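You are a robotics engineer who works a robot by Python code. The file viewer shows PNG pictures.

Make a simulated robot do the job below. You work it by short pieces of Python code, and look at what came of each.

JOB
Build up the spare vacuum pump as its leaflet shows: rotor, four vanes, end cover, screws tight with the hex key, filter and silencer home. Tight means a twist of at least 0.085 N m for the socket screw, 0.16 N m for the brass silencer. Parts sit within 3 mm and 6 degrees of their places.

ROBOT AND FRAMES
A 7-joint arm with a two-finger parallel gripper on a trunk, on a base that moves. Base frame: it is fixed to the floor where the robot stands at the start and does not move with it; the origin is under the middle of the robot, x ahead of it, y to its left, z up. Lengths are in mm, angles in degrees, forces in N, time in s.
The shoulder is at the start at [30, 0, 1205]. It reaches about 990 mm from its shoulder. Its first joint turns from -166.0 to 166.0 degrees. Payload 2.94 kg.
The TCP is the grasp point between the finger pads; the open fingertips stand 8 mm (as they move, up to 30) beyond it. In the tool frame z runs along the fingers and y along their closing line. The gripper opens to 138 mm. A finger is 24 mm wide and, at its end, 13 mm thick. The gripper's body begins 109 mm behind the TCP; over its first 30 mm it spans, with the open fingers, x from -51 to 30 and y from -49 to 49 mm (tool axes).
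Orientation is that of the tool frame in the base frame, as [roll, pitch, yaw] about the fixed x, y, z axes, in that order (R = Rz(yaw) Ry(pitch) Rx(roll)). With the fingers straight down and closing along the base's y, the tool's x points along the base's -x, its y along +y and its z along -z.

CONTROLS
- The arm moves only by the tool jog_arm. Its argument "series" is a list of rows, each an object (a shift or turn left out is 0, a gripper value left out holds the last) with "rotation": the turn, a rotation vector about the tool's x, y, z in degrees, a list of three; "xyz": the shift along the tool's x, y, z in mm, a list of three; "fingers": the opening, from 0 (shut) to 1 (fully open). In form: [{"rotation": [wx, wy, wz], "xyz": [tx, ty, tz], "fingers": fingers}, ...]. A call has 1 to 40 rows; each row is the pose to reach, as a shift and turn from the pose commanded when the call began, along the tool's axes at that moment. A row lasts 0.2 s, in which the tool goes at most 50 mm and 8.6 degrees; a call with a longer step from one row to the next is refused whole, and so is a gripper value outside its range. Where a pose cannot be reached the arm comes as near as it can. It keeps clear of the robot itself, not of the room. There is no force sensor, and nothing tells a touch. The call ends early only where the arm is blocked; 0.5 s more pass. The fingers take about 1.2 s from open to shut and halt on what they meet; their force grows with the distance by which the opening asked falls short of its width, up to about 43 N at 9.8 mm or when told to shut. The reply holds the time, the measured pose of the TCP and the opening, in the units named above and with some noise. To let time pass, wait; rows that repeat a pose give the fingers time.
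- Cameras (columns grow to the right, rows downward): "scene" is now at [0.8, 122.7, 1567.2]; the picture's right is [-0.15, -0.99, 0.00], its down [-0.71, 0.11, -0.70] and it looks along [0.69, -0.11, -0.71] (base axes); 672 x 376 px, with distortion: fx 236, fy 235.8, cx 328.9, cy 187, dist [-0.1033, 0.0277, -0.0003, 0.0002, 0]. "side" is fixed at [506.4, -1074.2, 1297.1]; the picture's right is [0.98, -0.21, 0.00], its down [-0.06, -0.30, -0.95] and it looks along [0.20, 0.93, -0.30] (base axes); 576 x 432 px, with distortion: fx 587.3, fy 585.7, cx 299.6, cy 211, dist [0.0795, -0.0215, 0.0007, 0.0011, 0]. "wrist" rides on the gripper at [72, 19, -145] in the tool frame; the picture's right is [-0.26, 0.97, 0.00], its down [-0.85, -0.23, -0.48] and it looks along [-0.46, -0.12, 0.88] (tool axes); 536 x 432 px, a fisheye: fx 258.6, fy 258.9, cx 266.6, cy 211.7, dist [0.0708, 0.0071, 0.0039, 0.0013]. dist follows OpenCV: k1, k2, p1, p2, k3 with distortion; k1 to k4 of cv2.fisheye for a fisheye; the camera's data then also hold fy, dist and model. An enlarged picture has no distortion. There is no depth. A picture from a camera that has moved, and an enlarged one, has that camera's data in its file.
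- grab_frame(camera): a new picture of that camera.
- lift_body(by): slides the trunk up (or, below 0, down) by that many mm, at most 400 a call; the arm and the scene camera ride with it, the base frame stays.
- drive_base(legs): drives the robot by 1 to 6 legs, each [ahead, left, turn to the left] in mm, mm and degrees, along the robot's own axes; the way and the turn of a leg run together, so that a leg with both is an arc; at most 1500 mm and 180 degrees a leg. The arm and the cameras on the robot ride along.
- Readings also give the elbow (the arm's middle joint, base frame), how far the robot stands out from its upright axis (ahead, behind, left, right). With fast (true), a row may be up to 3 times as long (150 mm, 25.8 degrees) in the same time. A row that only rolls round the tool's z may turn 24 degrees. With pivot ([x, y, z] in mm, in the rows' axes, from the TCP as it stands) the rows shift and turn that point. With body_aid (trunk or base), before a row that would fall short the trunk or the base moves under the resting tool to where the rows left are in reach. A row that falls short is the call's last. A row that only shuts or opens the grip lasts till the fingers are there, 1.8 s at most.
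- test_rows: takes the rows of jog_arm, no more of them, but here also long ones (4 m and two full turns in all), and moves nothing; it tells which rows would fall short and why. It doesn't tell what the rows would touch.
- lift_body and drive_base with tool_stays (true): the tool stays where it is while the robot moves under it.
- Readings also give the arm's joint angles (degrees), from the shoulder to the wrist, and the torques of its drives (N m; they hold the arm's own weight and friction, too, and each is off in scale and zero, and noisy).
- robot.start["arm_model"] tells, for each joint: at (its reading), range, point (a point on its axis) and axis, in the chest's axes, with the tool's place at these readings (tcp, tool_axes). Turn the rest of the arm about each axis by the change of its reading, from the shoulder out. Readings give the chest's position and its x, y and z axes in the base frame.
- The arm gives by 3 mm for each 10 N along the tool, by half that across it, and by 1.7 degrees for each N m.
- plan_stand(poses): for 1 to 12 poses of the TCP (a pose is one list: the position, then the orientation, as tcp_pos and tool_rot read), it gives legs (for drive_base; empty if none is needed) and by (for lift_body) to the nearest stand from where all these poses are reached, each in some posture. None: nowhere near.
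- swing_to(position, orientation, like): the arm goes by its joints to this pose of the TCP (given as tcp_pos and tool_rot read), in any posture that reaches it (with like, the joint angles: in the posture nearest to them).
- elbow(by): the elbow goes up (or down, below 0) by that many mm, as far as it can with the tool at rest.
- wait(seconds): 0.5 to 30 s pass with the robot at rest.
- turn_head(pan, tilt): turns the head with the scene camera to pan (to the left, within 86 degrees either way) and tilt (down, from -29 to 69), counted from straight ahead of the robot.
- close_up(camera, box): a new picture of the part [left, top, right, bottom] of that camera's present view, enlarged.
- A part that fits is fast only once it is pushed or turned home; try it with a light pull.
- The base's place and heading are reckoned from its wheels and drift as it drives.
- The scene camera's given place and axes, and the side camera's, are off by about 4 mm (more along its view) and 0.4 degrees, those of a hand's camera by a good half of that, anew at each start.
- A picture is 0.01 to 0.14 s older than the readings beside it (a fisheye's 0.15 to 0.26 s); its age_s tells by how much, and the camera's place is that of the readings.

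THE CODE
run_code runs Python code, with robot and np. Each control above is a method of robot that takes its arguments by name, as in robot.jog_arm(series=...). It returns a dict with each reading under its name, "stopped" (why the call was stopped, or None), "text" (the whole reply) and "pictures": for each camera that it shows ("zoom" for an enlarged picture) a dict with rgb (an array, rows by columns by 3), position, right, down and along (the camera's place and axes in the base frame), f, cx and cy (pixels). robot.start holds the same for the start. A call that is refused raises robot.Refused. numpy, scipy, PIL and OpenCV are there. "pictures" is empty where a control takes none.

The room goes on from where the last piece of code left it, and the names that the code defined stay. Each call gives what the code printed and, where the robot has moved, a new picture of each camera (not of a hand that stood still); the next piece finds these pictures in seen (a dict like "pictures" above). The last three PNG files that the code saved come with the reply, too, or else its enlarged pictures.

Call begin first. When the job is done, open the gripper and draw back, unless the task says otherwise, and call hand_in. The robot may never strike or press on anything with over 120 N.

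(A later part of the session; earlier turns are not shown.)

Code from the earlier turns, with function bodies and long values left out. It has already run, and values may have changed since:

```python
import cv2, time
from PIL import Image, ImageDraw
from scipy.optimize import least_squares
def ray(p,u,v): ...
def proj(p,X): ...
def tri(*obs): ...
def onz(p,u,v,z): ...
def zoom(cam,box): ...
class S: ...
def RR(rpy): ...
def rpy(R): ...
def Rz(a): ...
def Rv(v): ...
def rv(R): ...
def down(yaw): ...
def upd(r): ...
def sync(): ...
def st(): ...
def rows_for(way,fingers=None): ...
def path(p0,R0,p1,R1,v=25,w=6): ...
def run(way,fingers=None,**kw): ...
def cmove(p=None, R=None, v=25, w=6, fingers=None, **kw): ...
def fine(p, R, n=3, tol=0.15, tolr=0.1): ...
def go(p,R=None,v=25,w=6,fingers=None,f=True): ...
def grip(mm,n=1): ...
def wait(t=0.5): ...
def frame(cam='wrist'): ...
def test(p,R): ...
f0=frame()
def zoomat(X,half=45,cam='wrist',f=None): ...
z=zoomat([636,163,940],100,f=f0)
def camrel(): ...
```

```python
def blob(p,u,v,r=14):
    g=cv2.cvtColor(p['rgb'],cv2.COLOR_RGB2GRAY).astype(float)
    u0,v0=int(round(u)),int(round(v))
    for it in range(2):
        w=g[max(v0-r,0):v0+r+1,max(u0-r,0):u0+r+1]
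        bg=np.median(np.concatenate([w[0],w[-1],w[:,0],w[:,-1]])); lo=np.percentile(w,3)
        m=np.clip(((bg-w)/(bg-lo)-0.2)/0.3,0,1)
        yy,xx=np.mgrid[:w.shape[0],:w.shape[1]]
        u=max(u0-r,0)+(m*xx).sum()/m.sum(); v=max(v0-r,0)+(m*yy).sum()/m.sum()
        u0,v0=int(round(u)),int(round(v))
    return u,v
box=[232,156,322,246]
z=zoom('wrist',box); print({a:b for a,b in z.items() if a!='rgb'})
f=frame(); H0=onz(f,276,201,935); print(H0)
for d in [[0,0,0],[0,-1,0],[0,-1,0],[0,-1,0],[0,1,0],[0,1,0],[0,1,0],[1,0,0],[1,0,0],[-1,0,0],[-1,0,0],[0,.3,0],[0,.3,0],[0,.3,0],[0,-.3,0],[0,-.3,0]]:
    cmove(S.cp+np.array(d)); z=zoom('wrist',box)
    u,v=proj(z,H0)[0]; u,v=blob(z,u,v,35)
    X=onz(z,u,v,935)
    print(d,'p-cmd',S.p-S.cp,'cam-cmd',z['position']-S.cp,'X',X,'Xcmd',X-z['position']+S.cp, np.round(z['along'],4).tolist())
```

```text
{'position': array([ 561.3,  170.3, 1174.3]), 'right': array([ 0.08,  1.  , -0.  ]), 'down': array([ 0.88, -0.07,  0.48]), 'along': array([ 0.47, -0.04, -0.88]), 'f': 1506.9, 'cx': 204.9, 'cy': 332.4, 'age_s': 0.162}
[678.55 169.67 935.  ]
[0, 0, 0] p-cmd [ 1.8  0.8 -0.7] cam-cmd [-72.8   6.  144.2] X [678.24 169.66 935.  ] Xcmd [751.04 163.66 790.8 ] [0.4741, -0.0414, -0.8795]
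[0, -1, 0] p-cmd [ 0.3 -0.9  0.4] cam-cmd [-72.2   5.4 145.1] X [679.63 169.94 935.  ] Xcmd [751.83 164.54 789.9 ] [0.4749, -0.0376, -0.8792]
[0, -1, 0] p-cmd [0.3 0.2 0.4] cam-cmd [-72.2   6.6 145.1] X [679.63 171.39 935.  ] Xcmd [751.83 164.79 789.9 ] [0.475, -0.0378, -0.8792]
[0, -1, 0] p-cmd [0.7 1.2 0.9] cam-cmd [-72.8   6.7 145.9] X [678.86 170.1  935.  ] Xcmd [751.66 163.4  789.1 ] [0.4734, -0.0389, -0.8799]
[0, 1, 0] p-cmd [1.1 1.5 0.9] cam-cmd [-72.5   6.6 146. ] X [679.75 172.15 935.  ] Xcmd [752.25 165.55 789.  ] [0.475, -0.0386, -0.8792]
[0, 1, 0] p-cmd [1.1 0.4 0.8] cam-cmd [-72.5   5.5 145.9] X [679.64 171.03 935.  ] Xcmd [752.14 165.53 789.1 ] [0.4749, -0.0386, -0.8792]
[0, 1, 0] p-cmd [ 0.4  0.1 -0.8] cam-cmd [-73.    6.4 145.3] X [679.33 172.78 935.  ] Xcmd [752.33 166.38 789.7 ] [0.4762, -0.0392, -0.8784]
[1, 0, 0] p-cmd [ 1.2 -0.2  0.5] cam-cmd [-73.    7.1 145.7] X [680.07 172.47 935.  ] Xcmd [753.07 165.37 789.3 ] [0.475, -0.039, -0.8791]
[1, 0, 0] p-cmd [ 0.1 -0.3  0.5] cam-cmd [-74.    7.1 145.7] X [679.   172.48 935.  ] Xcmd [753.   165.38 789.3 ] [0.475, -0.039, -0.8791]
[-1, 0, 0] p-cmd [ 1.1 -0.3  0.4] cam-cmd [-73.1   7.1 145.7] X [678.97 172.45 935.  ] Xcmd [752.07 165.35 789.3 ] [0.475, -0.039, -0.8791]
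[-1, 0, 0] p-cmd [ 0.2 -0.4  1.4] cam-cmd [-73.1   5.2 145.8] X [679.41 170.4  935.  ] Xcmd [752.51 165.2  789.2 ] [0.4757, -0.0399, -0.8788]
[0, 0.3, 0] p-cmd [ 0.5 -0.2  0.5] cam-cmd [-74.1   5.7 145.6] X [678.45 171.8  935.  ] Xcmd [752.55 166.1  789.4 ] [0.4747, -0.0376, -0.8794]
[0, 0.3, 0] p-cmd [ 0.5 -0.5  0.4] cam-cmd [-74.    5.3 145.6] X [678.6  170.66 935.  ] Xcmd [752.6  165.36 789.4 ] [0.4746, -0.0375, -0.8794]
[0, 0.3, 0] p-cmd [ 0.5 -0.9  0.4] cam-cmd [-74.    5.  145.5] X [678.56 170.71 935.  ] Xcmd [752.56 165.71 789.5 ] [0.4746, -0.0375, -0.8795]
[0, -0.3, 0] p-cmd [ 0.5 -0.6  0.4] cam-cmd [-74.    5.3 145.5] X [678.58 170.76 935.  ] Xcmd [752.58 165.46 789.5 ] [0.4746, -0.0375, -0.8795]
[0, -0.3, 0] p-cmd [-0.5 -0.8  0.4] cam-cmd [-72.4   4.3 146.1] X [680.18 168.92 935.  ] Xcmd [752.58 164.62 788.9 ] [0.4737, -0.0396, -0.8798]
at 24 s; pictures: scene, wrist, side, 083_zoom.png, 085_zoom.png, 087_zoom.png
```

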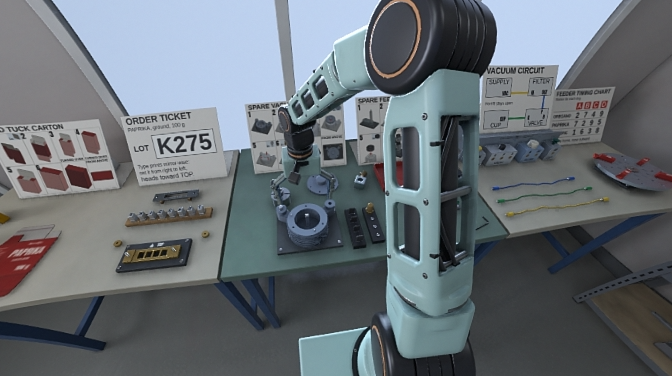

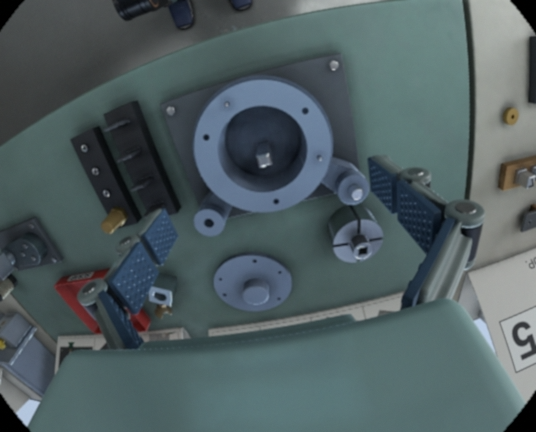

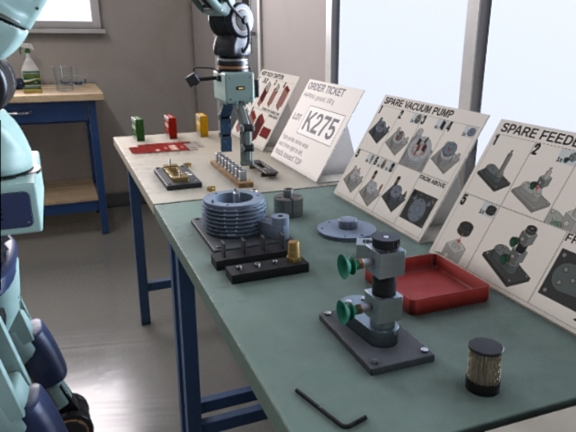

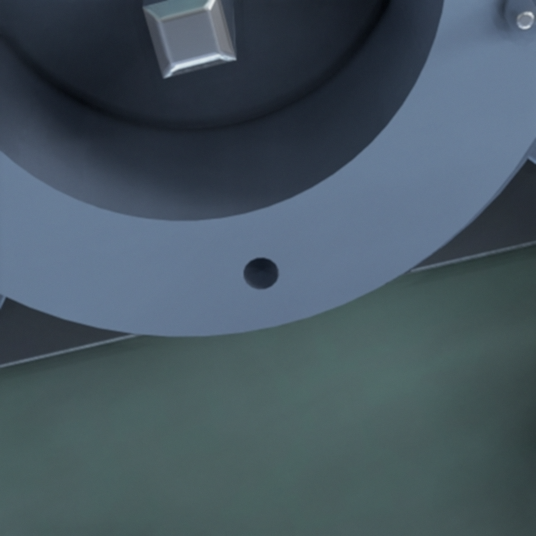

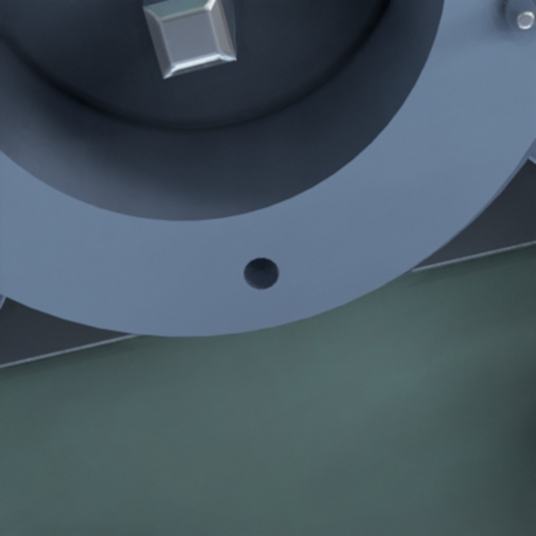

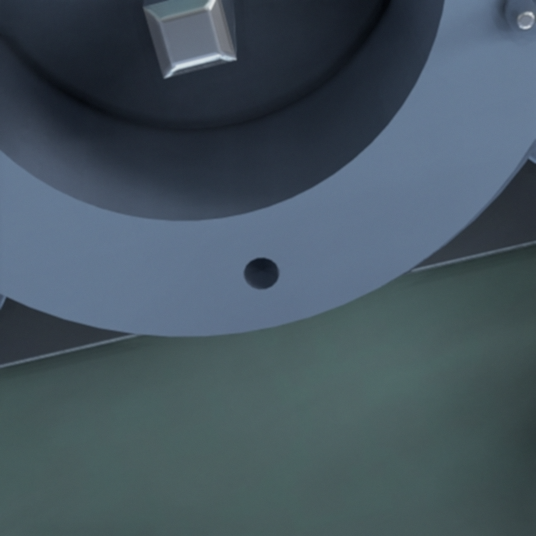

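```python
zref=zoom('wrist',box); ur,vr=blob(zref,261,273,35); Xr=onz(zref,ur,vr,935); c0=S.cp.copy()
def truemove():
    z=zoom('wrist',box); u,v=blob(z,*blob(z,261,273,60),35); return Xr-onz(zref,u,v,935)
for d in [[0,0,0]]+[[0,-.5,0]]*5+[[0,.5,0]]*5+[[.5,0,0]]*4+[[-.5,0,0]]*4+[[0,3,0],[0,-3,0],[3,0,0],[-3,0,0]]:
    cmove(S.cp+np.array(d)); t=truemove()
    print(d,'cmd',S.cp-c0,'true',t,'err',t-(S.cp-c0),'read-cmd',S.p-S.cp,S.q)
for d in [[0,30,0],[0,-30,0],[30,0,0],[-30,0,0],[0,0,30]]:
    cmove(c0+np.array(d)); cmove(c0); t=truemove(); wait(1); t2=truemove()
    print(d,'true',t,t2,'read-cmd',S.p-S.cp,S.q)
```

```text
[0, 0, 0] cmd [0. 0. 0.] true [-6.   -1.65  0.  ] err [-6.   -1.65  0.  ] read-cmd [-0.5 -0.7  0.4] [  5.2  27.7  25.3 107.1 -15.4  48.6  27.3]
[0, -0.5, 0] cmd [ 0.  -0.5  0. ] true [-5.09 -1.58  0.  ] err [-5.09 -1.08  0.  ] read-cmd [-0.5 -0.2  0.4] [  5.2  27.7  25.3 107.  -15.4  48.6  27.3]
[0, -0.5, 0] cmd [ 0. -1.  0.] true [ 0.1  -0.95  0.  ] err [0.1  0.05 0.  ] read-cmd [ 1.7 -0.3 -0.1] [  5.2  27.8  25.3 106.8 -15.4  48.7  27.2]
[0, -0.5, 0] cmd [ 0.  -1.5  0. ] true [-13.9   -0.84   0.  ] err [-13.9    0.66   0.  ] read-cmd [ 0.1 -0.4 -2.2] [  5.3  27.8  25.3 107.2 -15.4  48.4  27.2]
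[0, -0.5, 0] cmd [ 0. -2.  0.] true [-0.42 -2.09  0.  ] err [-0.42 -0.09  0.  ] read-cmd [-0.7  0.1  0.1] [  5.3  27.6  25.3 107.1 -15.4  48.5  27.1]
[0, -0.5, 0] cmd [ 0.  -2.5  0. ] true [-1.3  -2.49  0.  ] err [-1.3   0.01  0.  ] read-cmd [ 0.2 -0.3  0.3] [  5.5  27.6  25.3 107.2 -15.3  48.5  27. ]
[0, 0.5, 0] cmd [ 0. -2.  0.] true [-5.07 -3.58  0.  ] err [-5.07 -1.58  0.  ] read-cmd [-0.3  1.1  1.1] [  5.3  27.6  25.3 107.1 -15.4  48.5  27.1]
[0, 0.5, 0] cmd [ 0.  -1.5  0. ] true [-4.83 -2.47  0.  ] err [-4.83 -0.97  0.  ] read-cmd [0.2 1.  0.5] [  5.2  27.7  25.3 107.  -15.4  48.6  27.3]
[0, 0.5, 0] cmd [ 0. -1.  0.] true [ 0.13 -0.99  0.  ] err [0.13 0.01 0.  ] read-cmd [0.2 0.4 0.5] [  5.2  27.7  25.3 107.  -15.4  48.6  27.3]
[0, 0.5, 0] cmd [ 0.  -0.5  0. ] true [ 0.21 -1.05  0.  ] err [ 0.21 -0.55  0.  ] read-cmd [2.4 0.1 0.3] [  5.2  27.8  25.2 106.8 -15.4  48.7  27.2]
[0, 0.5, 0] cmd [0. 0. 0.] true [-13.8   -0.61   0.  ] err [-13.8   -0.61   0.  ] read-cmd [ 1.2 -0.3  1. ] [  5.   27.9  25.2 106.7 -15.4  48.7  27.3]
[0.5, 0, 0] cmd [0.5 0.  0. ] true [-13.66  -0.63   0.  ] err [-14.16  -0.63   0.  ] read-cmd [ 0.7 -0.4  1. ] [  5.   27.9  25.2 106.7 -15.4  48.7  27.3]
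[0.5, 0, 0] cmd [1. 0. 0.] true [-13.49  -0.68   0.  ] err [-14.49  -0.68   0.  ] read-cmd [ 0.2 -0.4  1. ] [  5.1  27.9  25.2 106.7 -15.4  48.7  27.3]
[0.5, 0, 0] cmd [1.5 0.  0. ] true [-13.55  -0.62   0.  ] err [-15.05  -0.62   0.  ] read-cmd [-0.3 -0.4  1. ] [  5.1  27.9  25.2 106.7 -15.4  48.7  27.3]
[0.5, 0, 0] cmd [2. 0. 0.] true [-13.11  -0.14   0.  ] err [-15.11  -0.14   0.  ] read-cmd [ 0.7 -1.4  0.7] [  5.2  27.9  25.2 106.6 -15.4  48.8  27.1]
[-0.5, 0, 0] cmd [1.5 0.  0. ] true [-12.59   0.21   0.  ] err [-14.09   0.21   0.  ] read-cmd [0.9 0.2 1. ] [  5.   28.   25.2 106.5 -15.4  48.8  27.3]
[-0.5, 0, 0] cmd [1. 0. 0.] true [-12.37   0.4    0.  ] err [-13.37   0.4    0.  ] read-cmd [1.8 1.2 0.7] [  5.   27.9  25.2 106.7 -15.4  48.7  27.3]
[-0.5, 0, 0] cmd [0.5 0.  0. ] true [-13.49  -0.38   0.  ] err [-13.99  -0.38   0.  ] read-cmd [2.3 1.2 0.7] [  5.   27.9  25.2 106.7 -15.4  48.7  27.3]
[-0.5, 0, 0] cmd [0. 0. 0.] true [-13.51  -0.4    0.  ] err [-13.51  -0.4    0.  ] read-cmd [2.8 1.2 0.8] [  5.   27.9  25.2 106.7 -15.4  48.7  27.3]
[0, 3, 0] cmd [0. 3. 0.] true [-0.21  2.28  0.  ] err [-0.21 -0.72  0.  ] read-cmd [ 1.3  1.1 -0.3] [  4.6  28.   25.2 106.7 -15.5  48.6  27.8]
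[0, -3, 0] cmd [0. 0. 0.] true [-0.28  1.69  0.  ] err [-0.28  1.69  0.  ] read-cmd [-0.2 -0.5 -0.1] [  4.9  27.9  25.2 106.9 -15.4  48.5  27.4]
[3, 0, 0] cmd [3. 0. 0.] true [-12.2    0.34   0.  ] err [-15.2    0.34   0.  ] read-cmd [ 0.6  1.6 -0.4] [  4.9  28.3  25.1 106.3 -15.5  48.8  27.3]
[-3, 0, 0] cmd [0. 0. 0.] true [-13.13  -0.21   0.  ] err [-13.13  -0.21   0.  ] read-cmd [ 0.3  0.3 -0.4] [  4.9  27.8  25.1 106.9 -15.4  48.5  27.4]
[0, 30, 0] true [-13.42   0.29   0.  ] [-13.63  -0.51   0.  ] read-cmd [1.4 1.  0.8] [  6.   28.1  26.4 106.8 -16.2  48.7  27.9]
[0, -30, 0] true [ 0.33 -0.45  0.  ] [ 0.12 -0.42  0.  ] read-cmd [ 0.5  1.  -1.6] [  5.7  28.   26.  106.9 -16.   48.6  27.8]
[30, 0, 0] true [-12.02   0.55   0.  ] [0.21 0.55 0.  ] read-cmd [ 1.9  2.  -0.6] [  5.2  28.1  25.5 106.8 -15.8  48.5  27.7]
[-30, 0, 0] true [-13.39  -0.72   0.  ] [-13.31  -0.57   0.  ] read-cmd [1.6 0.  0.4] [  5.1  27.7  25.2 106.9 -15.3  48.7  27.2]
[0, 0, 30] true [-12.26   0.56   0.  ] [-11.94   0.56   0.  ] read-cmd [1.3 3.1 1.1] [  5.9  28.2  26.7 106.4 -16.3  49.1  28.2]
at 47 s; pictures: scene, wrist, side, 155_zoom.png, 158_zoom.png, 160_zoom.png
```

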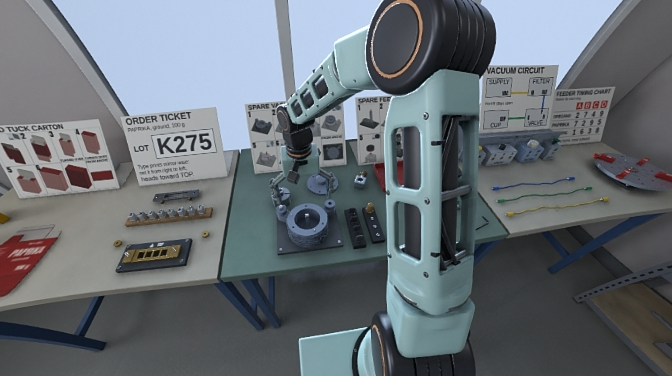

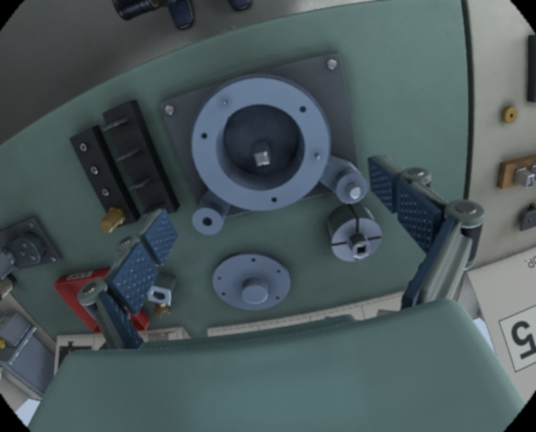

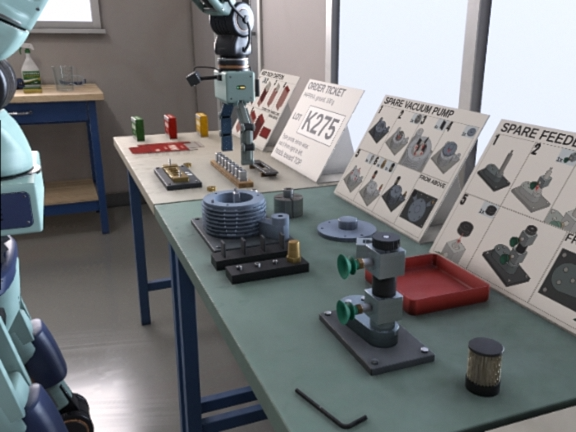

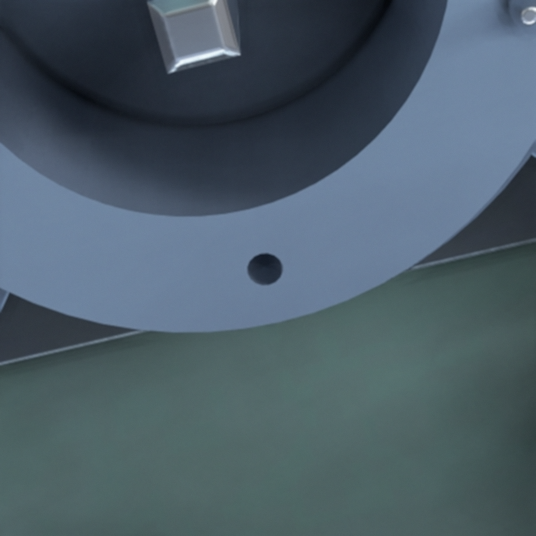

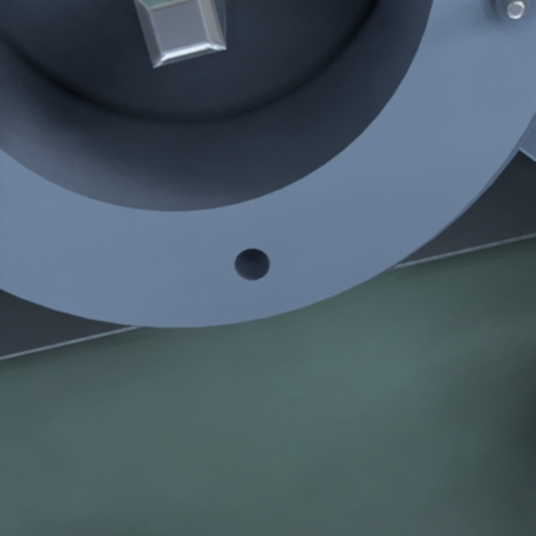

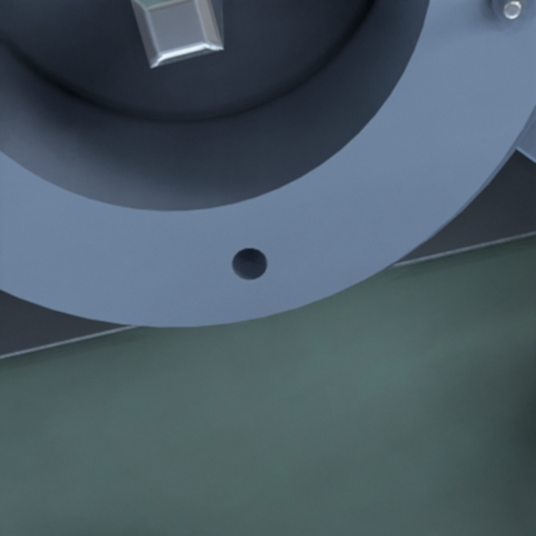

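```python
def go(p,R=None,v=25,w=6,fingers=None): return cmove(p,R,v,w,fingers)
CAL=[]
def shot(X,half=105):
    wait(0.5); f=frame(); z=zoomat(X,half,f=f)
    z['S']=dict(p=S.p.copy(),R=S.R.copy(),cp=S.cp.copy(),cR=S.cR.copy(),q=S.q.copy(),g=S.g); z['full']=f
    return z
PC=np.array([636,163,935.])
for yaw,dx,dy,h in [(10,0,0,1030),(-25,0,0,1030),(-60,0,0,1030),(-95,0,0,1030),(-60,15,15,1060),(10,20,0,1060),(45,0,0,1030),(80,0,0,1030),(115,0,0,1030),(150,0,0,1030),(185,0,0,1030),(130,-15,10,1060),(60,0,-20,1010),(10,-10,10,1005)]:
    if not go([636+dx,163+dy,h],down(yaw),w=8): break
    CAL.append(shot(PC,110)); st()
def montage(ims,name='m.png',cols=4,size=268):
    n=len(ims); rows=(n+cols-1)//cols
    h0,w0=ims[0].shape[:2]; hh=int(size*h0/w0)
    M=np.zeros((rows*hh,cols*size,3),np.uint8)
    for i,a in enumerate(ims): M[(i//cols)*hh:(i//cols+1)*hh,(i%cols)*size:(i%cols+1)*size]=cv2.resize(a,(size,hh),interpolation=cv2.INTER_AREA)
    Image.fromarray(M).save(name)
montage([c['rgb'] for c in CAL],cols=5,size=240)
```

```text
p [ 637.3  165.2 1029.7] tilt/yaw [ 0.01 -0.1  10.1 ] g 138.1 q [  6.   28.4  26.4 106.3 -16.3  49.1  28.4] | p-cmd [ 1.3  2.2 -0.3] rot-cmd [ 0.02 -0.1   0.1 ] stopped None
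p [ 638.7  162.7 1030.9] tilt/yaw [  0.08  -0.12 -24.9 ] g 138.1 q [ -0.4  27.   17.9 106.4 -10.8  48.2  58.5] | p-cmd [ 2.7 -0.3  0.9] rot-cmd [ 0.05 -0.13  0.1 ] stopped None
p [ 636.5  163.2 1030.4] tilt/yaw [  0.14   0.04 -60.1 ] g 138.1 q [ -7.1  26.2   9.6 106.6  -5.5  47.6  89.4] | p-cmd [0.5 0.2 0.4] rot-cmd [ 0.14 -0.04 -0.1 ] stopped None
p [ 637.4  163.4 1030.5] tilt/yaw [  0.17   0.15 -94.9 ] g 138.1 q [-13.6  25.8   1.3 106.7  -0.5  47.4 119.9] | p-cmd [1.4 0.4 0.5] rot-cmd [ 0.2  -0.02  0.1 ] stopped None
p [ 652.2  178.3 1060.1] tilt/yaw [  0.   -0.  -60.1] g 138.1 q [ -8.   26.1   9.9 100.9  -5.5  53.5  90.2] | p-cmd [1.2 0.3 0.1] rot-cmd [ 0.  -0.  -0.1] stopped None
p [ 656.5  163.7 1059.1] tilt/yaw [ 0.11 -0.09 10.  ] g 138.1 q [  5.7  27.6  25.1 101.5 -14.1  53.8  25.1] | p-cmd [ 0.5  0.7 -0.9] rot-cmd [ 0.12 -0.08  0.  ] stopped None
p [ 637.5  163.5 1028.6] tilt/yaw [ 0.12 -0.28 45.  ] g 138.1 q [ 10.3  29.4  31.6 106.6 -19.7  49.3  -4. ] | p-cmd [ 1.5  0.5 -1.4] rot-cmd [ 0.21 -0.21 -0.  ] stopped None
p [ 635.3  162.4 1030.7] tilt/yaw [ 0.14 -0.17 80.2 ] g 138.1 q [ 17.1  31.5  40.8 107.  -25.9  50.9 -34. ] | p-cmd [-0.7 -0.6  0.7] rot-cmd [ 0.2  -0.03  0.2 ] stopped None
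p [ 637.6  164.4 1030.2] tilt/yaw [  0.24  -0.29 114.6 ] g 138.1 q [ 22.2  34.6  48.  106.6 -31.7  53.  -64.3] | p-cmd [1.6 1.4 0.2] rot-cmd [ 0.31  0.04 -0.4 ] stopped None
p [ 636.5  163.5 1031.2] tilt/yaw [  0.19  -0.33 150.1 ] g 138.1 q [ 27.5  38.5  56.3 106.6 -38.4  56.2 -94.3] | p-cmd [0.5 0.5 1.2] rot-cmd [0.27 0.07 0.1 ] stopped None
p [ 636.1  164.6 1030.5] tilt/yaw [  -0.17    0.45 -175.  ] g 138.1 q [  31.4   42.8   63.1  106.8  -44.5   59.5 -124.7] | p-cmd [0.1 1.6 0.5] rot-cmd [ 0.29  0.13 -0.  ] stopped None
p [ 622.8  172.4 1060.5] tilt/yaw [ -0.27  -0.29 130.1 ] g 138.1 q [ 25.4  32.2  54.4 107.3 -31.4  56.5 -77.4] | p-cmd [ 1.8 -0.6  0.5] rot-cmd [ 0.12 -0.29  0.1 ] stopped None
p [ 636.6  142.3 1008.4] tilt/yaw [-0.09 -0.05 60.  ] g 138.1 q [ 15.1  31.2  34.8 109.2 -24.   47.  -17.6] | p-cmd [ 0.6 -0.7 -1.6] rot-cmd [-0.05 -0.09  0.  ] stopped None
p [ 624.3  172.8 1005. ] tilt/yaw [-0.1  -0.01 10.  ] g 138.1 q [  1.2  29.4  22.1 109.  -15.5  44.5  29.4] | p-cmd [-1.7 -0.2  0. ] rot-cmd [-0.1  -0.02  0.  ] stopped None
at 76 s; pictures: scene, wrist, side, m.png
```

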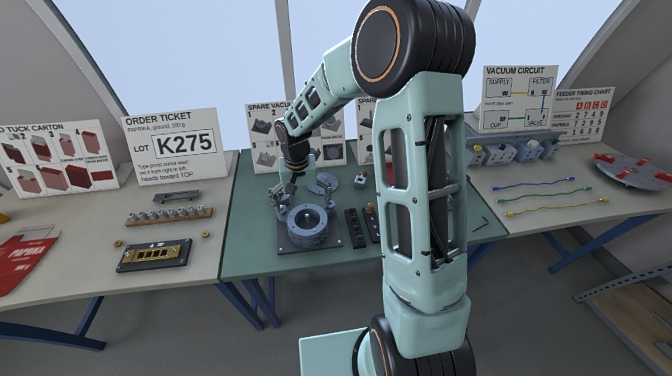

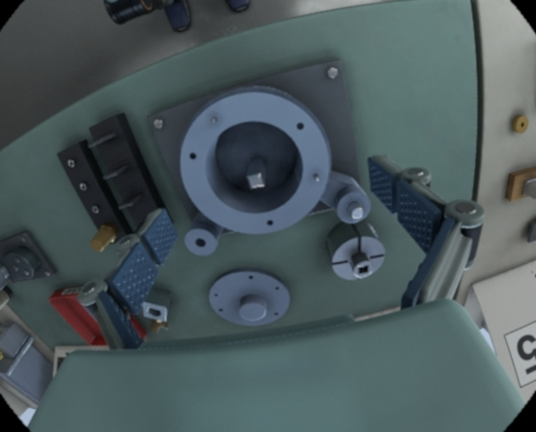

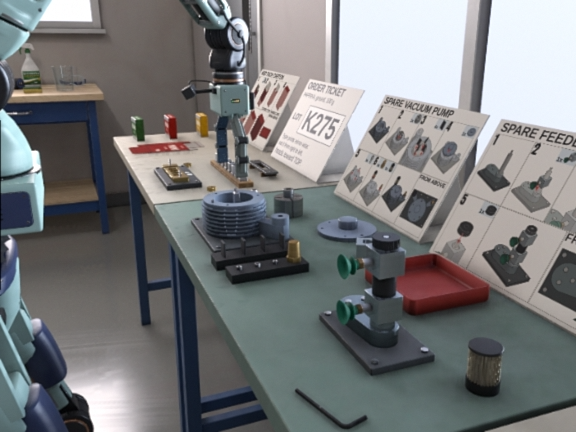

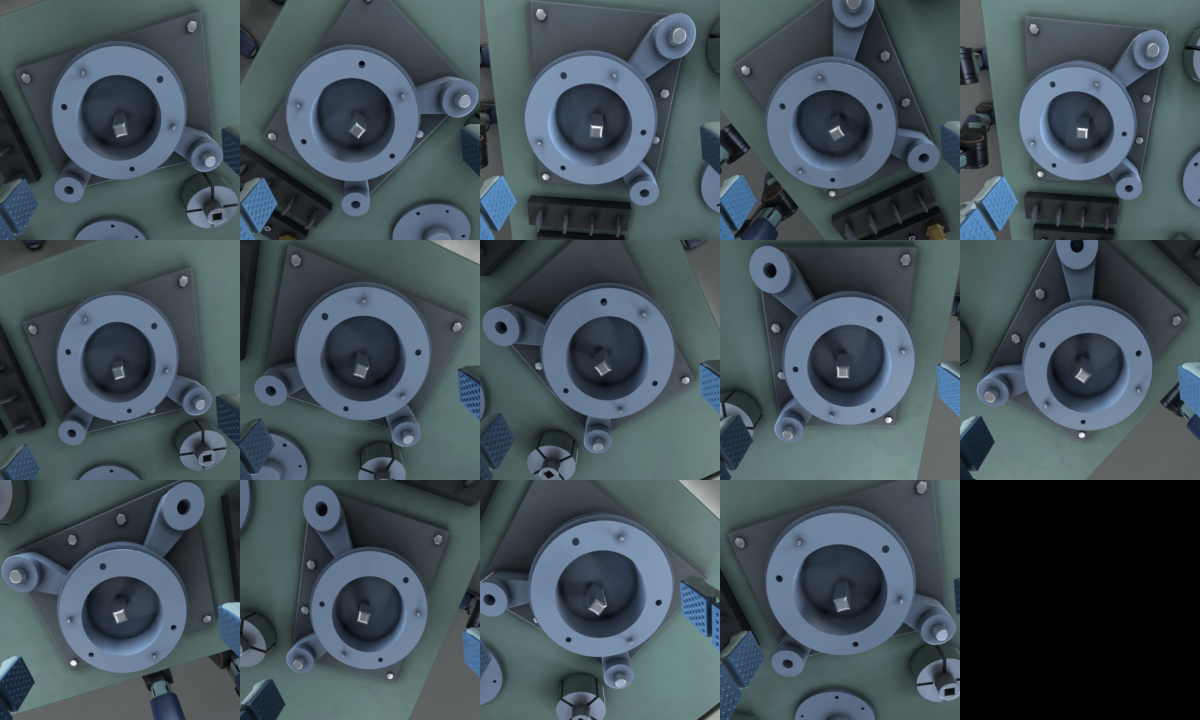

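```python
from scipy.ndimage import map_coordinates, gaussian_filter
def gray(p,s=0.8):
    k='gray%g'%s
    if k not in p: p[k]=gaussian_filter(p['rgb'].astype(float).mean(2),s)
    return p[k]
def camR(p): 
    M=np.stack([p['right'],p['down'],p['along']],1); U,_,V=np.linalg.svd(M); return U@V
def withpose(p,pos,R):
    q=dict(p); q['position']=np.array(pos,float); q['right'],q['down'],q['along']=R[:,0],R[:,1],R[:,2]; return q
def circ(c,r,n=48,a0=0,a1=360):
    a=np.radians(np.linspace(a0,a1,n,endpoint=False)); return np.array(c,float)+r*np.stack([np.cos(a),np.sin(a),0*a],1)
def edges(p,uv,nrm,w=4,pol=0,thr=2.0,s=0.8):
    g=gray(p,s); t=np.arange(-w-1,w+1.01,0.25)
    P=uv[:,None,:]+t[None,:,None]*nrm[:,None,:]
    I=map_coordinates(g,[P[...,1],P[...,0]],order=1,mode='nearest')
    D=(I[:,8:]-I[:,:-8])/2; tt=t[4:-4]
    D=np.abs(D) if pol==0 else D*pol
    k=D.argmax(1); i=np.arange(len(uv)); ok=(D[i,k]>thr)&(k>0)&(k<len(tt)-1)
    # centroid refinement
    W=np.clip(D-0.6*D[i,k][:,None],0,None)*(np.abs(tt[None]-tt[k][:,None])<2.1)
    off=(W*tt).sum(1)/(W.sum(1)+1e-9)
    e=uv+off[:,None]*nrm
    H,Wd=g.shape; ok&=(e[:,0]>3)&(e[:,0]<Wd-4)&(e[:,1]>3)&(e[:,1]<H-4)
    return e,ok
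def circ_edges(p,c,r,n=48,w=4,pol=0,thr=2.0,a0=0,a1=360):
    uv=proj(p,circ(c,r,n,a0,a1)); uo=proj(p,circ(c,r+0.2,n,a0,a1))
    tg=proj(p,circ(c,r,n,a0+0.5,a1+0.5))-uv; nr=np.stack([tg[:,1],-tg[:,0]],1); nr/=np.linalg.norm(nr,axis=1)[:,None]
    nr*=np.sign(((uo-uv)*nr).sum(1))[:,None]
    e,ok=edges(p,uv,nr,w,pol,thr); return e[ok]
def rays(p,uv):
    d=np.stack([(uv[:,0]-p['cx'])/p['f'],(uv[:,1]-p['cy'])/p['f'],np.ones(len(uv))],1)
    return d@np.stack([p['right'],p['down'],p['along']],0)
def plane(p,uv,z):
    d=rays(p,np.atleast_2d(np.array(uv,float))); o=np.array(p['position']); return o+d*((z-o[2])/d[:,2])[:,None]
def darkest(p,X,w=10,s=3):
    u,v=np.round(proj(p,X)[0]).astype(int); g=gray(p,s)-gray(p,3*s)
    if u<w or v<w or u>=g.shape[1]-w or v>=g.shape[0]-w: return None
    a=g[v-w:v+w+1,u-w:u+w+1]; j,i=np.unravel_index(a.argmin(),a.shape); return u-w+i,v-w+j
def draw(p,curves=[],pts=[],name=None,scale=2,crop=None):
    im=cv2.resize(p['rgb'],None,fx=scale,fy=scale,interpolation=cv2.INTER_CUBIC)
    cols=[(255,255,0),(255,0,255),(0,255,255),(255,80,0),(0,255,0)]
    for i,c in enumerate(curves):
        uv=(proj(p,c)+0.5)*scale-0.5
        cv2.polylines(im,[np.round(uv*16).astype(np.int32)],True,cols[i%5],1,cv2.LINE_AA,4)
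    for uv in pts:
        for u,v in np.atleast_2d(uv): cv2.circle(im,(int(round((u+.5)*scale-.5)),int(round((v+.5)*scale-.5))),1,(255,0,0),-1)
    if crop is not None: im=im[int(crop[1]*scale):int(crop[3]*scale),int(crop[0]*scale):int(crop[2]*scale)]
    if name: Image.fromarray(im).save(name)
    return im
c=CAL[0]; k=536/240
init=[onz(c,64*k,107*k,935),onz(c,161*k,79*k,935),onz(c,132*k,169*k,935),onz(c,69*k,190*k,914)]
H=[]
for X in init:
    for it in range(2):
        obs=[(c,*darkest(c,X,14)) for c in CAL if darkest(c,X,14)]
        X,res=tri(*obs)
    print(X,res); H.append(X)
cc=np.mean(H[:3],0); print(cc,[np.linalg.norm(h-cc) for h in H])
draw(CAL[0],[circ(cc,41),circ(cc,65)]+[circ(h,3) for h in H],name='a.png')
```

```text
[606.71 108.53 929.56] [0.52 0.51 0.77 0.89 1.01 1.24 1.49 2.38 0.12 1.43 1.15 1.14 1.24 0.75]
[590.03 204.46 930.1 ] [0.5  0.94 0.78 0.4  0.75 1.91 1.37 1.87 0.53 1.02 0.84 1.35 1.09 0.58]
[681.18 170.96 930.01] [0.61 0.55 0.97 0.65 0.54 1.95 1.06 1.87 0.27 1.06 0.83 1.24 1.37 0.46]
[714.17  88.56 906.37] [1.1  1.03 0.37 1.67 1.75 2.08 0.4  2.62 0.6  1.98 1.63 1.54 2.08 0.56]
[625.97 161.32 929.89] [np.float64(56.19781993616423), np.float64(56.159345208875614), np.float64(56.047254587547926), np.float64(116.72935617654966)]
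at 76 s; pictures: a.png
```

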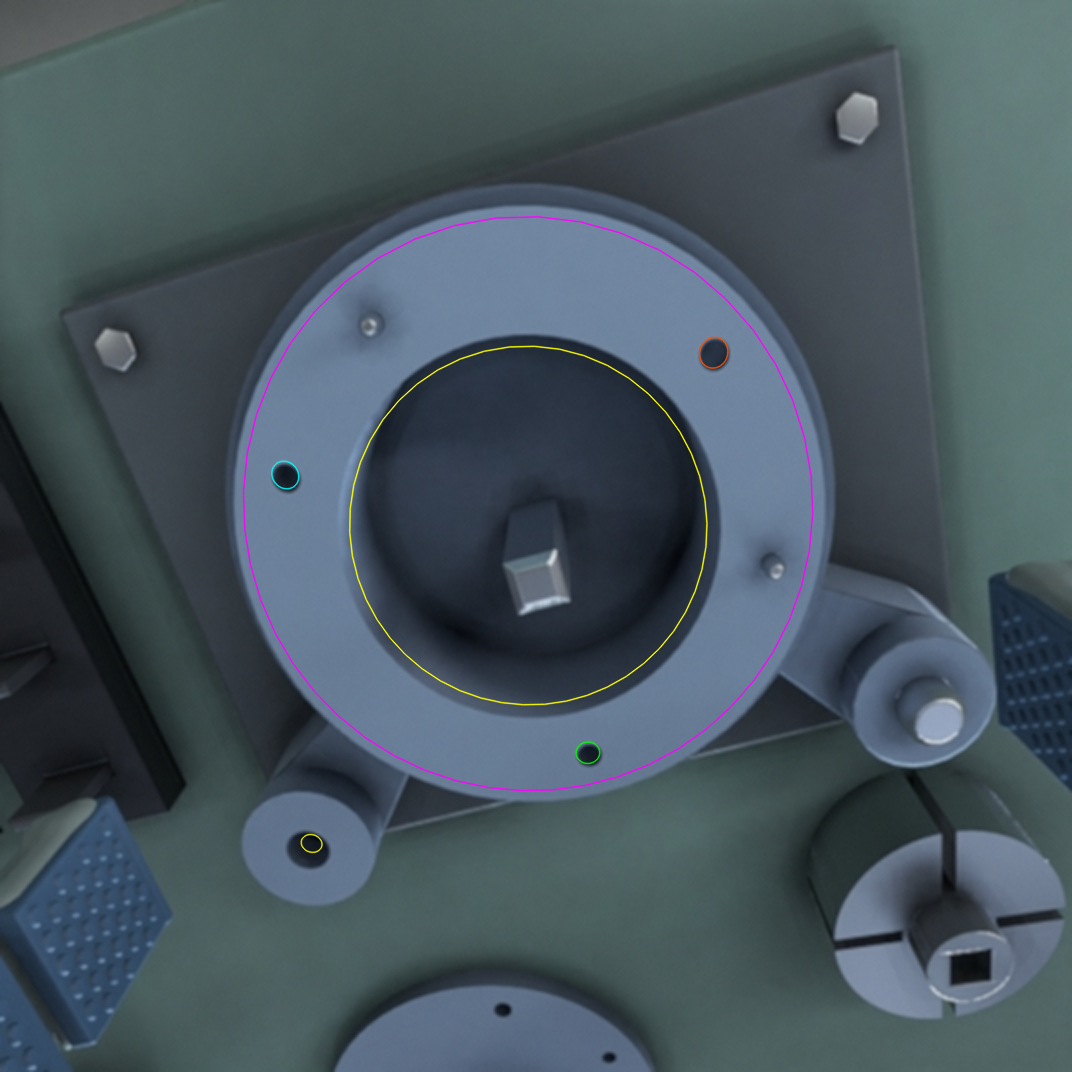

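```python
def unpack(m):
    z=m[2]
    return [((m[0],m[1],z),m[3]),((m[0],m[1],z),m[4]),((m[5],m[6],z),m[11]),((m[7],m[8],z),m[11]),((m[9],m[10],z),m[11]),((m[12],m[13],m[14]),m[15]),((m[12],m[13],m[14]),m[16])]
POL=[1,-1,1,1,1,1,-1]; NS=[72,72,20,20,20,20,30]
m=np.array([cc[0],cc[1],930,43.7,67.4,*H[0][:2],*H[1][:2],*H[2][:2],3.2,714.5,88.3,910,6,18.5])
def circ_res(p,c,r,e):
    X=plane(p,e,c[2]); return np.hypot(X[:,0]-c[0],X[:,1]-c[1])-r
def posed(p,d):
    return withpose(p,np.array(p['position'])+d[:3],Rv(d[3:6])@camR(p))
# init: per-picture shift from the three holes
D=np.zeros((len(CAL),6))
for i,c in enumerate(CAL):
    D[i,:2]=np.mean([h-onz(c,*darkest(c,h,10),930) for h in H[:3]],0)[:2]
he=np.zeros(6)
for w in [5,3,2]:
    E=[[circ_edges(posed(c,D[i]),cen,r,n,w,pol,3) for (cen,r),pol,n in zip(unpack(m),POL,NS)] for i,c in enumerate(CAL)]
    def res(x):
        mm=x[:17]; he=x[17:23]; DD=x[23:].reshape(-1,6); out=[]
        for i,c in enumerate(CAL):
            q=posed(c,DD[i])
            for (cen,r),e in zip(unpack(mm),E[i]):
                if len(e): out.append(circ_res(q,cen,r,e)/0.08)
            Rt=c['S']['cR']
            out.append((DD[i,:3]-Rt@he[:3])/0.6); out.append((DD[i,3:]-Rt@he[3:])/0.1)
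        out.append(he[:3]/2.5); out.append(he[3:]/0.25)
        return np.concatenate(out)
    sol=least_squares(res,np.concatenate([m,he,D.ravel()]),loss='soft_l1',x_scale='jac',max_nfev=25)
    m=sol.x[:17]; he=sol.x[17:23]; D=sol.x[23:].reshape(-1,6)
    print(w,np.median(np.abs(sol.fun)),m,he)
for i,c in enumerate(CAL):
    q=posed(c,D[i]); s=c['S']; Rt=s['cR']
    print(i,D[i,:3]-Rt@he[:3],D[i,3:]-Rt@he[3:],'| in cmd tool',Rt.T@(q['position']-s['cp']),rv(Rt.T@camR(q)),'| read',Rt.T@(q['position']-s['p']))
draw(posed(CAL[0],D[0]),[circ(c,r) for c,r in unpack(m)],E[0],name='a.png');
```

```text
5 0.10669188964274393 [ 635.91  162.5  1042.44    4.09    6.33  634.1   157.54  632.52  166.52  641.09  163.4     0.28  644.42  155.45 1040.06    0.58    1.82] [-64.51 -17.87 109.99   0.14  -0.03   0.  ]
3 0.019065053342029806 [ 636.92  162.75 1179.73    0.82    1.27  636.56  161.75  636.24  163.56  637.96  162.93    0.06  638.64  161.33 1179.24    0.12    0.37] [-69.87 -19.4   -8.85   0.08   0.     0.  ]
2 0.04250726945864702 [ 636.49  162.7  1161.38    2.51    3.88  635.38  159.67  634.41  165.18  639.66  163.26    0.17  641.71  158.38 1159.91    0.36    1.12] [-67.1  -18.6   -0.01   0.13  -0.02   0.  ]
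0 [-0.91 -1.53 -0.41] [-0.01 -0.   -0.01] | in cmd tool [   2.99    0.84 -145.5 ] [-19.88 -26.13 102.75] | read [   4.65   -1.1  -145.8 ]
1 [ 0.05  0.41 -0.11] [ 0.    0.   -0.02] | in cmd tool [   2.99    1.47 -145.5 ] [-19.95 -26.05 102.69] | read [   5.56    0.6  -144.6 ]
2 [ 0.46 -0.25  0.2 ] [-0.   -0.   -0.01] | in cmd tool [   3.36    2.05 -145.5 ] [-19.68 -26.01 102.86] | read [   3.44    1.52 -145.1 ]
3 [ 0.14 -0.21  0.58] [ 0.  0. -0.] | in cmd tool [   3.98    2.33 -145.49] [-19.62 -26.06 102.63] | read [   3.46    0.97 -144.99]
4 [-13.93 -14.65 -28.86] [-0.    0.01 -0.01] | in cmd tool [  -1.76  -17.28 -117.25] [-19.91 -26.18 102.79] | read [  -1.41  -18.47 -117.15]
5 [-17.31   1.47 -26.12] [-0.   -0.   -0.01] | in cmd tool [  21.62    4.02 -117.18] [-19.97 -26.14 102.7 ] | read [  22.24    3.42 -118.08]
6 [-1.02  0.18  1.11] [-0.   -0.    0.03] | in cmd tool [   3.49    0.21 -145.42] [-20.11 -26.32 102.72] | read [   4.91    0.91 -146.82]
7 [1.82 2.35 0.29] [ 0.01 -0.    0.02] | in cmd tool [   4.17    0.09 -145.5 ] [-19.9  -26.22 102.6 ] | read [   3.46   -0.5  -144.8 ]
8 [-0.95  1.33  0.75] [ 0.01  0.01 -0.  ] | in cmd tool [   4.86    0.22 -145.45] [-19.93 -26.34 102.91] | read [   5.45    2.26 -145.25]
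9 [ 0.44 -0.16 -0.51] [-0.   -0.01  0.02] | in cmd tool [   5.23    0.79 -145.5 ] [-19.78 -26.22 102.71] | read [   5.04    1.47 -144.3 ]
10 [ 0.29  0.15 -0.64] [-0.   -0.01  0.02] | in cmd tool [   5.21    1.53 -145.47] [-19.69 -26.42 102.69] | read [   4.97    3.12 -144.97]
11 [ 12.95  -8.77 -28.67] [-0.01 -0.01  0.01] | in cmd tool [  21.33   -4.25 -117.24] [-19.49 -26.43 102.55] | read [  19.71   -3.25 -116.74]
12 [-0.23 20.38 18.19] [ 0.01  0.01 -0.02] | in cmd tool [ -12.52    9.51 -164.3 ] [-19.74 -26.07 102.69] | read [ -12.83   10.38 -165.9 ]
13 [13.21 -9.64 24.83] [-0.    0.   -0.01] | in cmd tool [  -4.43  -10.13 -168.94] [-19.85 -26.32 102.72] | read [  -6.14  -10.22 -168.94]
at 76 s; pictures: a.png
```

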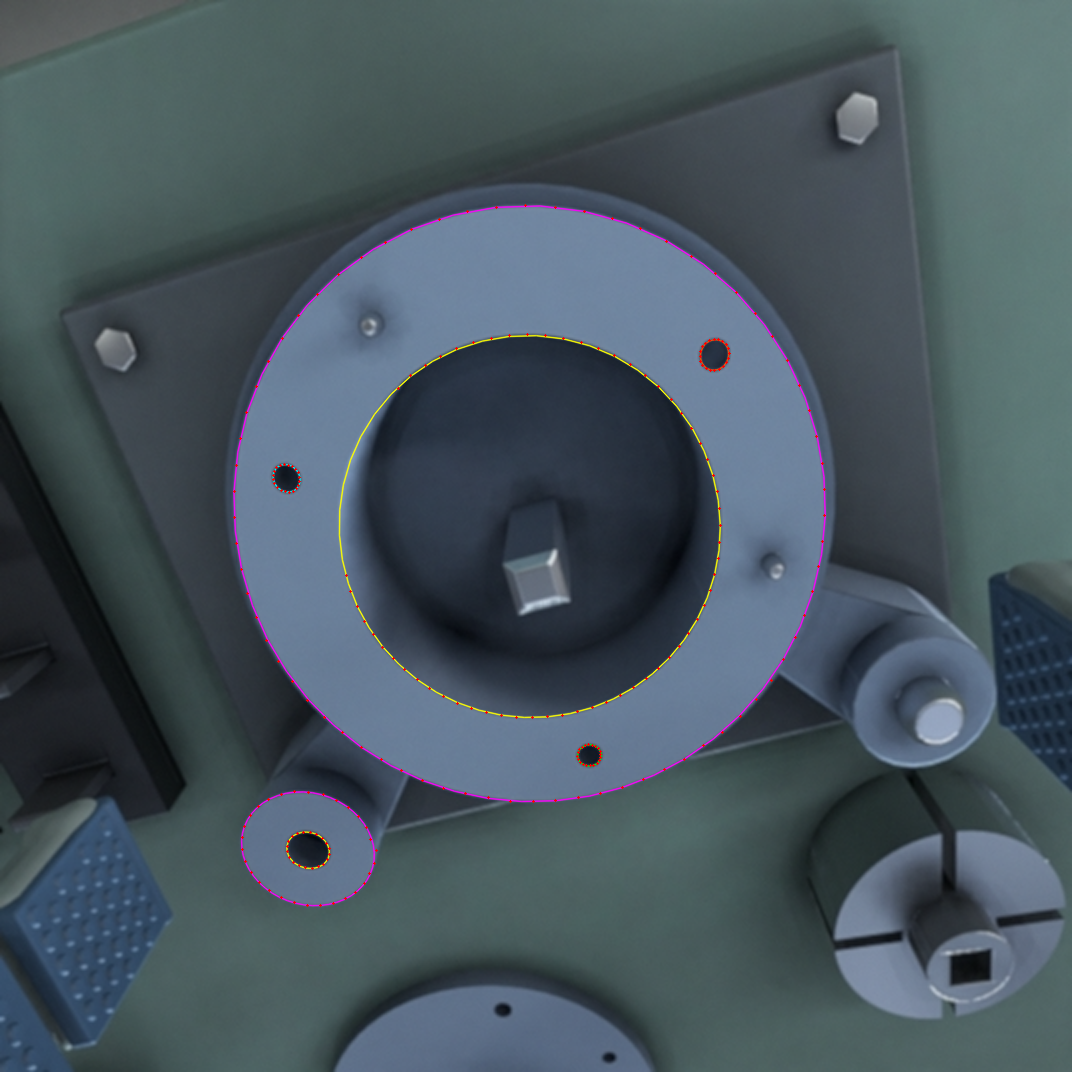

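```python
def circ_res(p,c,r,e):
    X=plane(p,e,c[2]); return (np.hypot(X[:,0]-c[0],X[:,1]-c[1])-r)*p['f']/np.linalg.norm(np.array(c)-p['position'])
def rob(x,s=0.2): 
    x=x/s; return np.sign(x)*np.sqrt(2*np.log1p(x*x/2)) 
m=np.array([cc[0],cc[1],930,43.7,67.4,*H[0][:2],*H[1][:2],*H[2][:2],3.2,714.5,88.3,910,6,18.5]); he=np.zeros(6)
D=np.zeros((len(CAL),6))
for i,c in enumerate(CAL):
    D[i,:2]=np.mean([h-onz(c,*darkest(c,h,10),930) for h in H[:3]],0)[:2]
for w in [5,3,2]:
    E=[[circ_edges(posed(c,D[i]),cen,r,n,w,pol,3) for (cen,r),pol,n in zip(unpack(m),POL,NS)] for i,c in enumerate(CAL)]
    def res(x):
        mm=x[:17]; he=x[17:23]; DD=x[23:].reshape(-1,6); out=[]
        for i,c in enumerate(CAL):
            q=posed(c,DD[i])
            for (cen,r),e in zip(unpack(mm),E[i]):
                if len(e): out.append(rob(circ_res(q,cen,r,e),0.25))
            Rt=c['S']['cR']
            out.append((DD[i,:3]-Rt@he[:3])/0.6); out.append((DD[i,3:]-Rt@he[3:])/0.1)
        out.append(he[:3]/2.0); out.append(he[3:]/0.2)
        return np.concatenate(out)
    sol=least_squares(res,np.concatenate([m,he,D.ravel()]),x_scale='jac',max_nfev=25)
    m=sol.x[:17]; he=sol.x[17:23]; D=sol.x[23:].reshape(-1,6)
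    print(w,np.median(np.abs(sol.fun)),m,he)
print('sd',np.sqrt(np.diag(np.linalg.inv(sol.jac.T@sol.jac)))[:29])
for i,c in enumerate(CAL):
    q=posed(c,D[i]); s=c['S']; Rt=s['cR']
    print(i,D[i,:3]-Rt@he[:3],D[i,3:]-Rt@he[3:],'| in cmd tool',Rt.T@(q['position']-s['cp']),rv(Rt.T@camR(q)),'| read',Rt.T@(q['position']-s['p']))
```

```text
5 0.3262669510498314 [625.99 161.28 933.65  43.11  66.48 607.01 109.3  590.43 203.73 680.51 170.87   2.95 715.63  87.14 908.39   6.13  19.14] [-0.91  0.6  -0.06  0.12 -0.01  0.01]
3 0.3155532741706046 [625.97 161.26 933.53  43.14  66.52 606.98 109.25 590.39 203.73 680.51 170.85   2.95 715.68  87.03 908.2    6.14  19.17] [-0.84  0.63 -0.06  0.13 -0.02  0.02]
2 0.31546957493433275 [625.96 161.26 933.52  43.14  66.52 606.98 109.25 590.39 203.73 680.51 170.85   2.95 715.68  87.03 908.19   6.14  19.17] [-0.84  0.63 -0.06  0.13 -0.02  0.02]
sd [0.21 0.19 2.8  0.34 0.53 0.36 0.48 0.44 0.41 0.39 0.24 0.02 0.7  0.69 2.95 0.05 0.15 0.6  0.35 2.   0.03 0.03 0.19 0.63 0.36 2.01 0.04 0.04 0.2 ]
0 [-0.71 -0.28 -0.3 ] [-0.08 -0.02 -0.04] | in cmd tool [  68.85   21.27 -145.66] [-19.83 -26.2  102.77] | read [  70.51   19.33 -145.96]
1 [0.06 0.36 0.15] [-0.02  0.04 -0.06] | in cmd tool [  69.23   20.65 -145.81] [-19.9  -26.07 102.73] | read [  71.8    19.79 -144.91]
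2 [ 0.17 -0.22  0.4 ] [-0.03 -0.   -0.01] | in cmd tool [  69.79   21.06 -145.75] [-19.69 -26.03 102.87] | read [  69.87   20.52 -145.35]
3 [ 0.13 -0.66  0.83] [ 0.07  0.04 -0.03] | in cmd tool [  69.79   21.58 -145.79] [-19.53 -26.06 102.67] | read [  69.27   20.22 -145.29]
4 [-0.79 -0.   -0.28] [-0.    0.04 -0.02] | in cmd tool [  70.62   20.65 -145.88] [-19.86 -26.19 102.81] | read [  70.96   19.46 -145.78]
5 [0.22 0.74 1.15] [ 0.01 -0.11 -0.06] | in cmd tool [  70.75   19.5  -144.51] [-20.05 -26.23 102.75] | read [  71.36   18.89 -145.41]
6 [-0.86 -0.47  0.26] [-0.08  0.08  0.07] | in cmd tool [  70.11   18.87 -144.61] [-20.01 -26.22 102.7 ] | read [  71.52   19.58 -146.01]
7 [0.82 0.85 0.4 ] [ 0.14 -0.01  0.05] | in cmd tool [  72.08   20.05 -145.66] [-20.02 -26.28 102.58] | read [  71.37   19.46 -144.96]
8 [-0.05  0.12  0.24] [ 0.02 -0.   -0.02] | in cmd tool [  72.6    19.15 -145.  ] [-19.92 -26.36 102.94] | read [  73.19   21.2  -144.8 ]
9 [ 1.02 -0.26 -0.2 ] [-0.01 -0.02  0.07] | in cmd tool [  72.03   19.82 -145.86] [-19.77 -26.19 102.68] | read [  71.85   20.51 -144.66]
10 [ 0.41 -0.04 -0.88] [-0.07  0.02  0.07] | in cmd tool [  71.57   20.97 -145.28] [-19.78 -26.37 102.67] | read [  71.33   22.55 -144.78]
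11 [-0.57  0.23 -0.65] [-0.11  0.07  0.06] | in cmd tool [  72.01   19.56 -145.31] [-19.56 -26.28 102.55] | read [  70.39   20.55 -144.81]
12 [-0.75  0.4  -1.  ] [ 0.01  0.02 -0.07] | in cmd tool [  71.31   19.2  -145.16] [-19.72 -26.07 102.75] | read [  71.     20.07 -146.76]
13 [ 0.94 -0.75 -0.13] [-0.02  0.04 -0.02] | in cmd tool [  72.37   19.99 -144.03] [-19.8  -26.3  102.74] | read [  70.66   19.89 -144.03]
at 76 s; pictures: none, as the robot has not moved
```

```python
PM=m.copy()
CAMP=np.array([71.1,20.1,-145.3]); CAMR=Rv([-19.82,-26.21,102.73])
go([620,-60,1080],down(10)); go([620,-200,1100],down(-97)); st()
FG=[]
fs=frame('side')
for w in [138,100,70,40,20,8,0]:
    grip(w); wait(0.5)
    a=zoomat([620,-200,1115],64,'side',fs); b=zoom('wrist',[176,110,376,310]) 
    FG.append((S.g,a,b,frame())); print(w,S.g,S.p)
montage([x[1]['rgb'] for x in FG],'a.png',cols=3,size=420)
montage([x[2]['rgb'] for x in FG],'b.png',cols=4,size=320)
```

```text
p [ 621.7 -200.6 1099.9] tilt/yaw [  0.23  -0.09 -96.9 ] g 138.1 q [ 30.2  16.3  -2.3 108.1   0.9  55.5  73.8] | p-cmd [ 1.7 -0.6 -0.1] rot-cmd [ 0.08 -0.21  0.1 ] stopped None
138 138.1 [ 620.4 -199.  1099.1]
100 99.9 [ 620.4 -199.  1099.1]
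70 70.2 [ 620.4 -199.  1099.1]
40 40.1 [ 620.4 -199.  1099.1]
20 19.9 [ 620.4 -199.  1099.1]
8 8.0 [ 620.4 -199.  1099.1]
0 0.0 [ 620.4 -199.  1099.1]
at 91 s; pictures: scene, wrist, side, a.png, b.png
```

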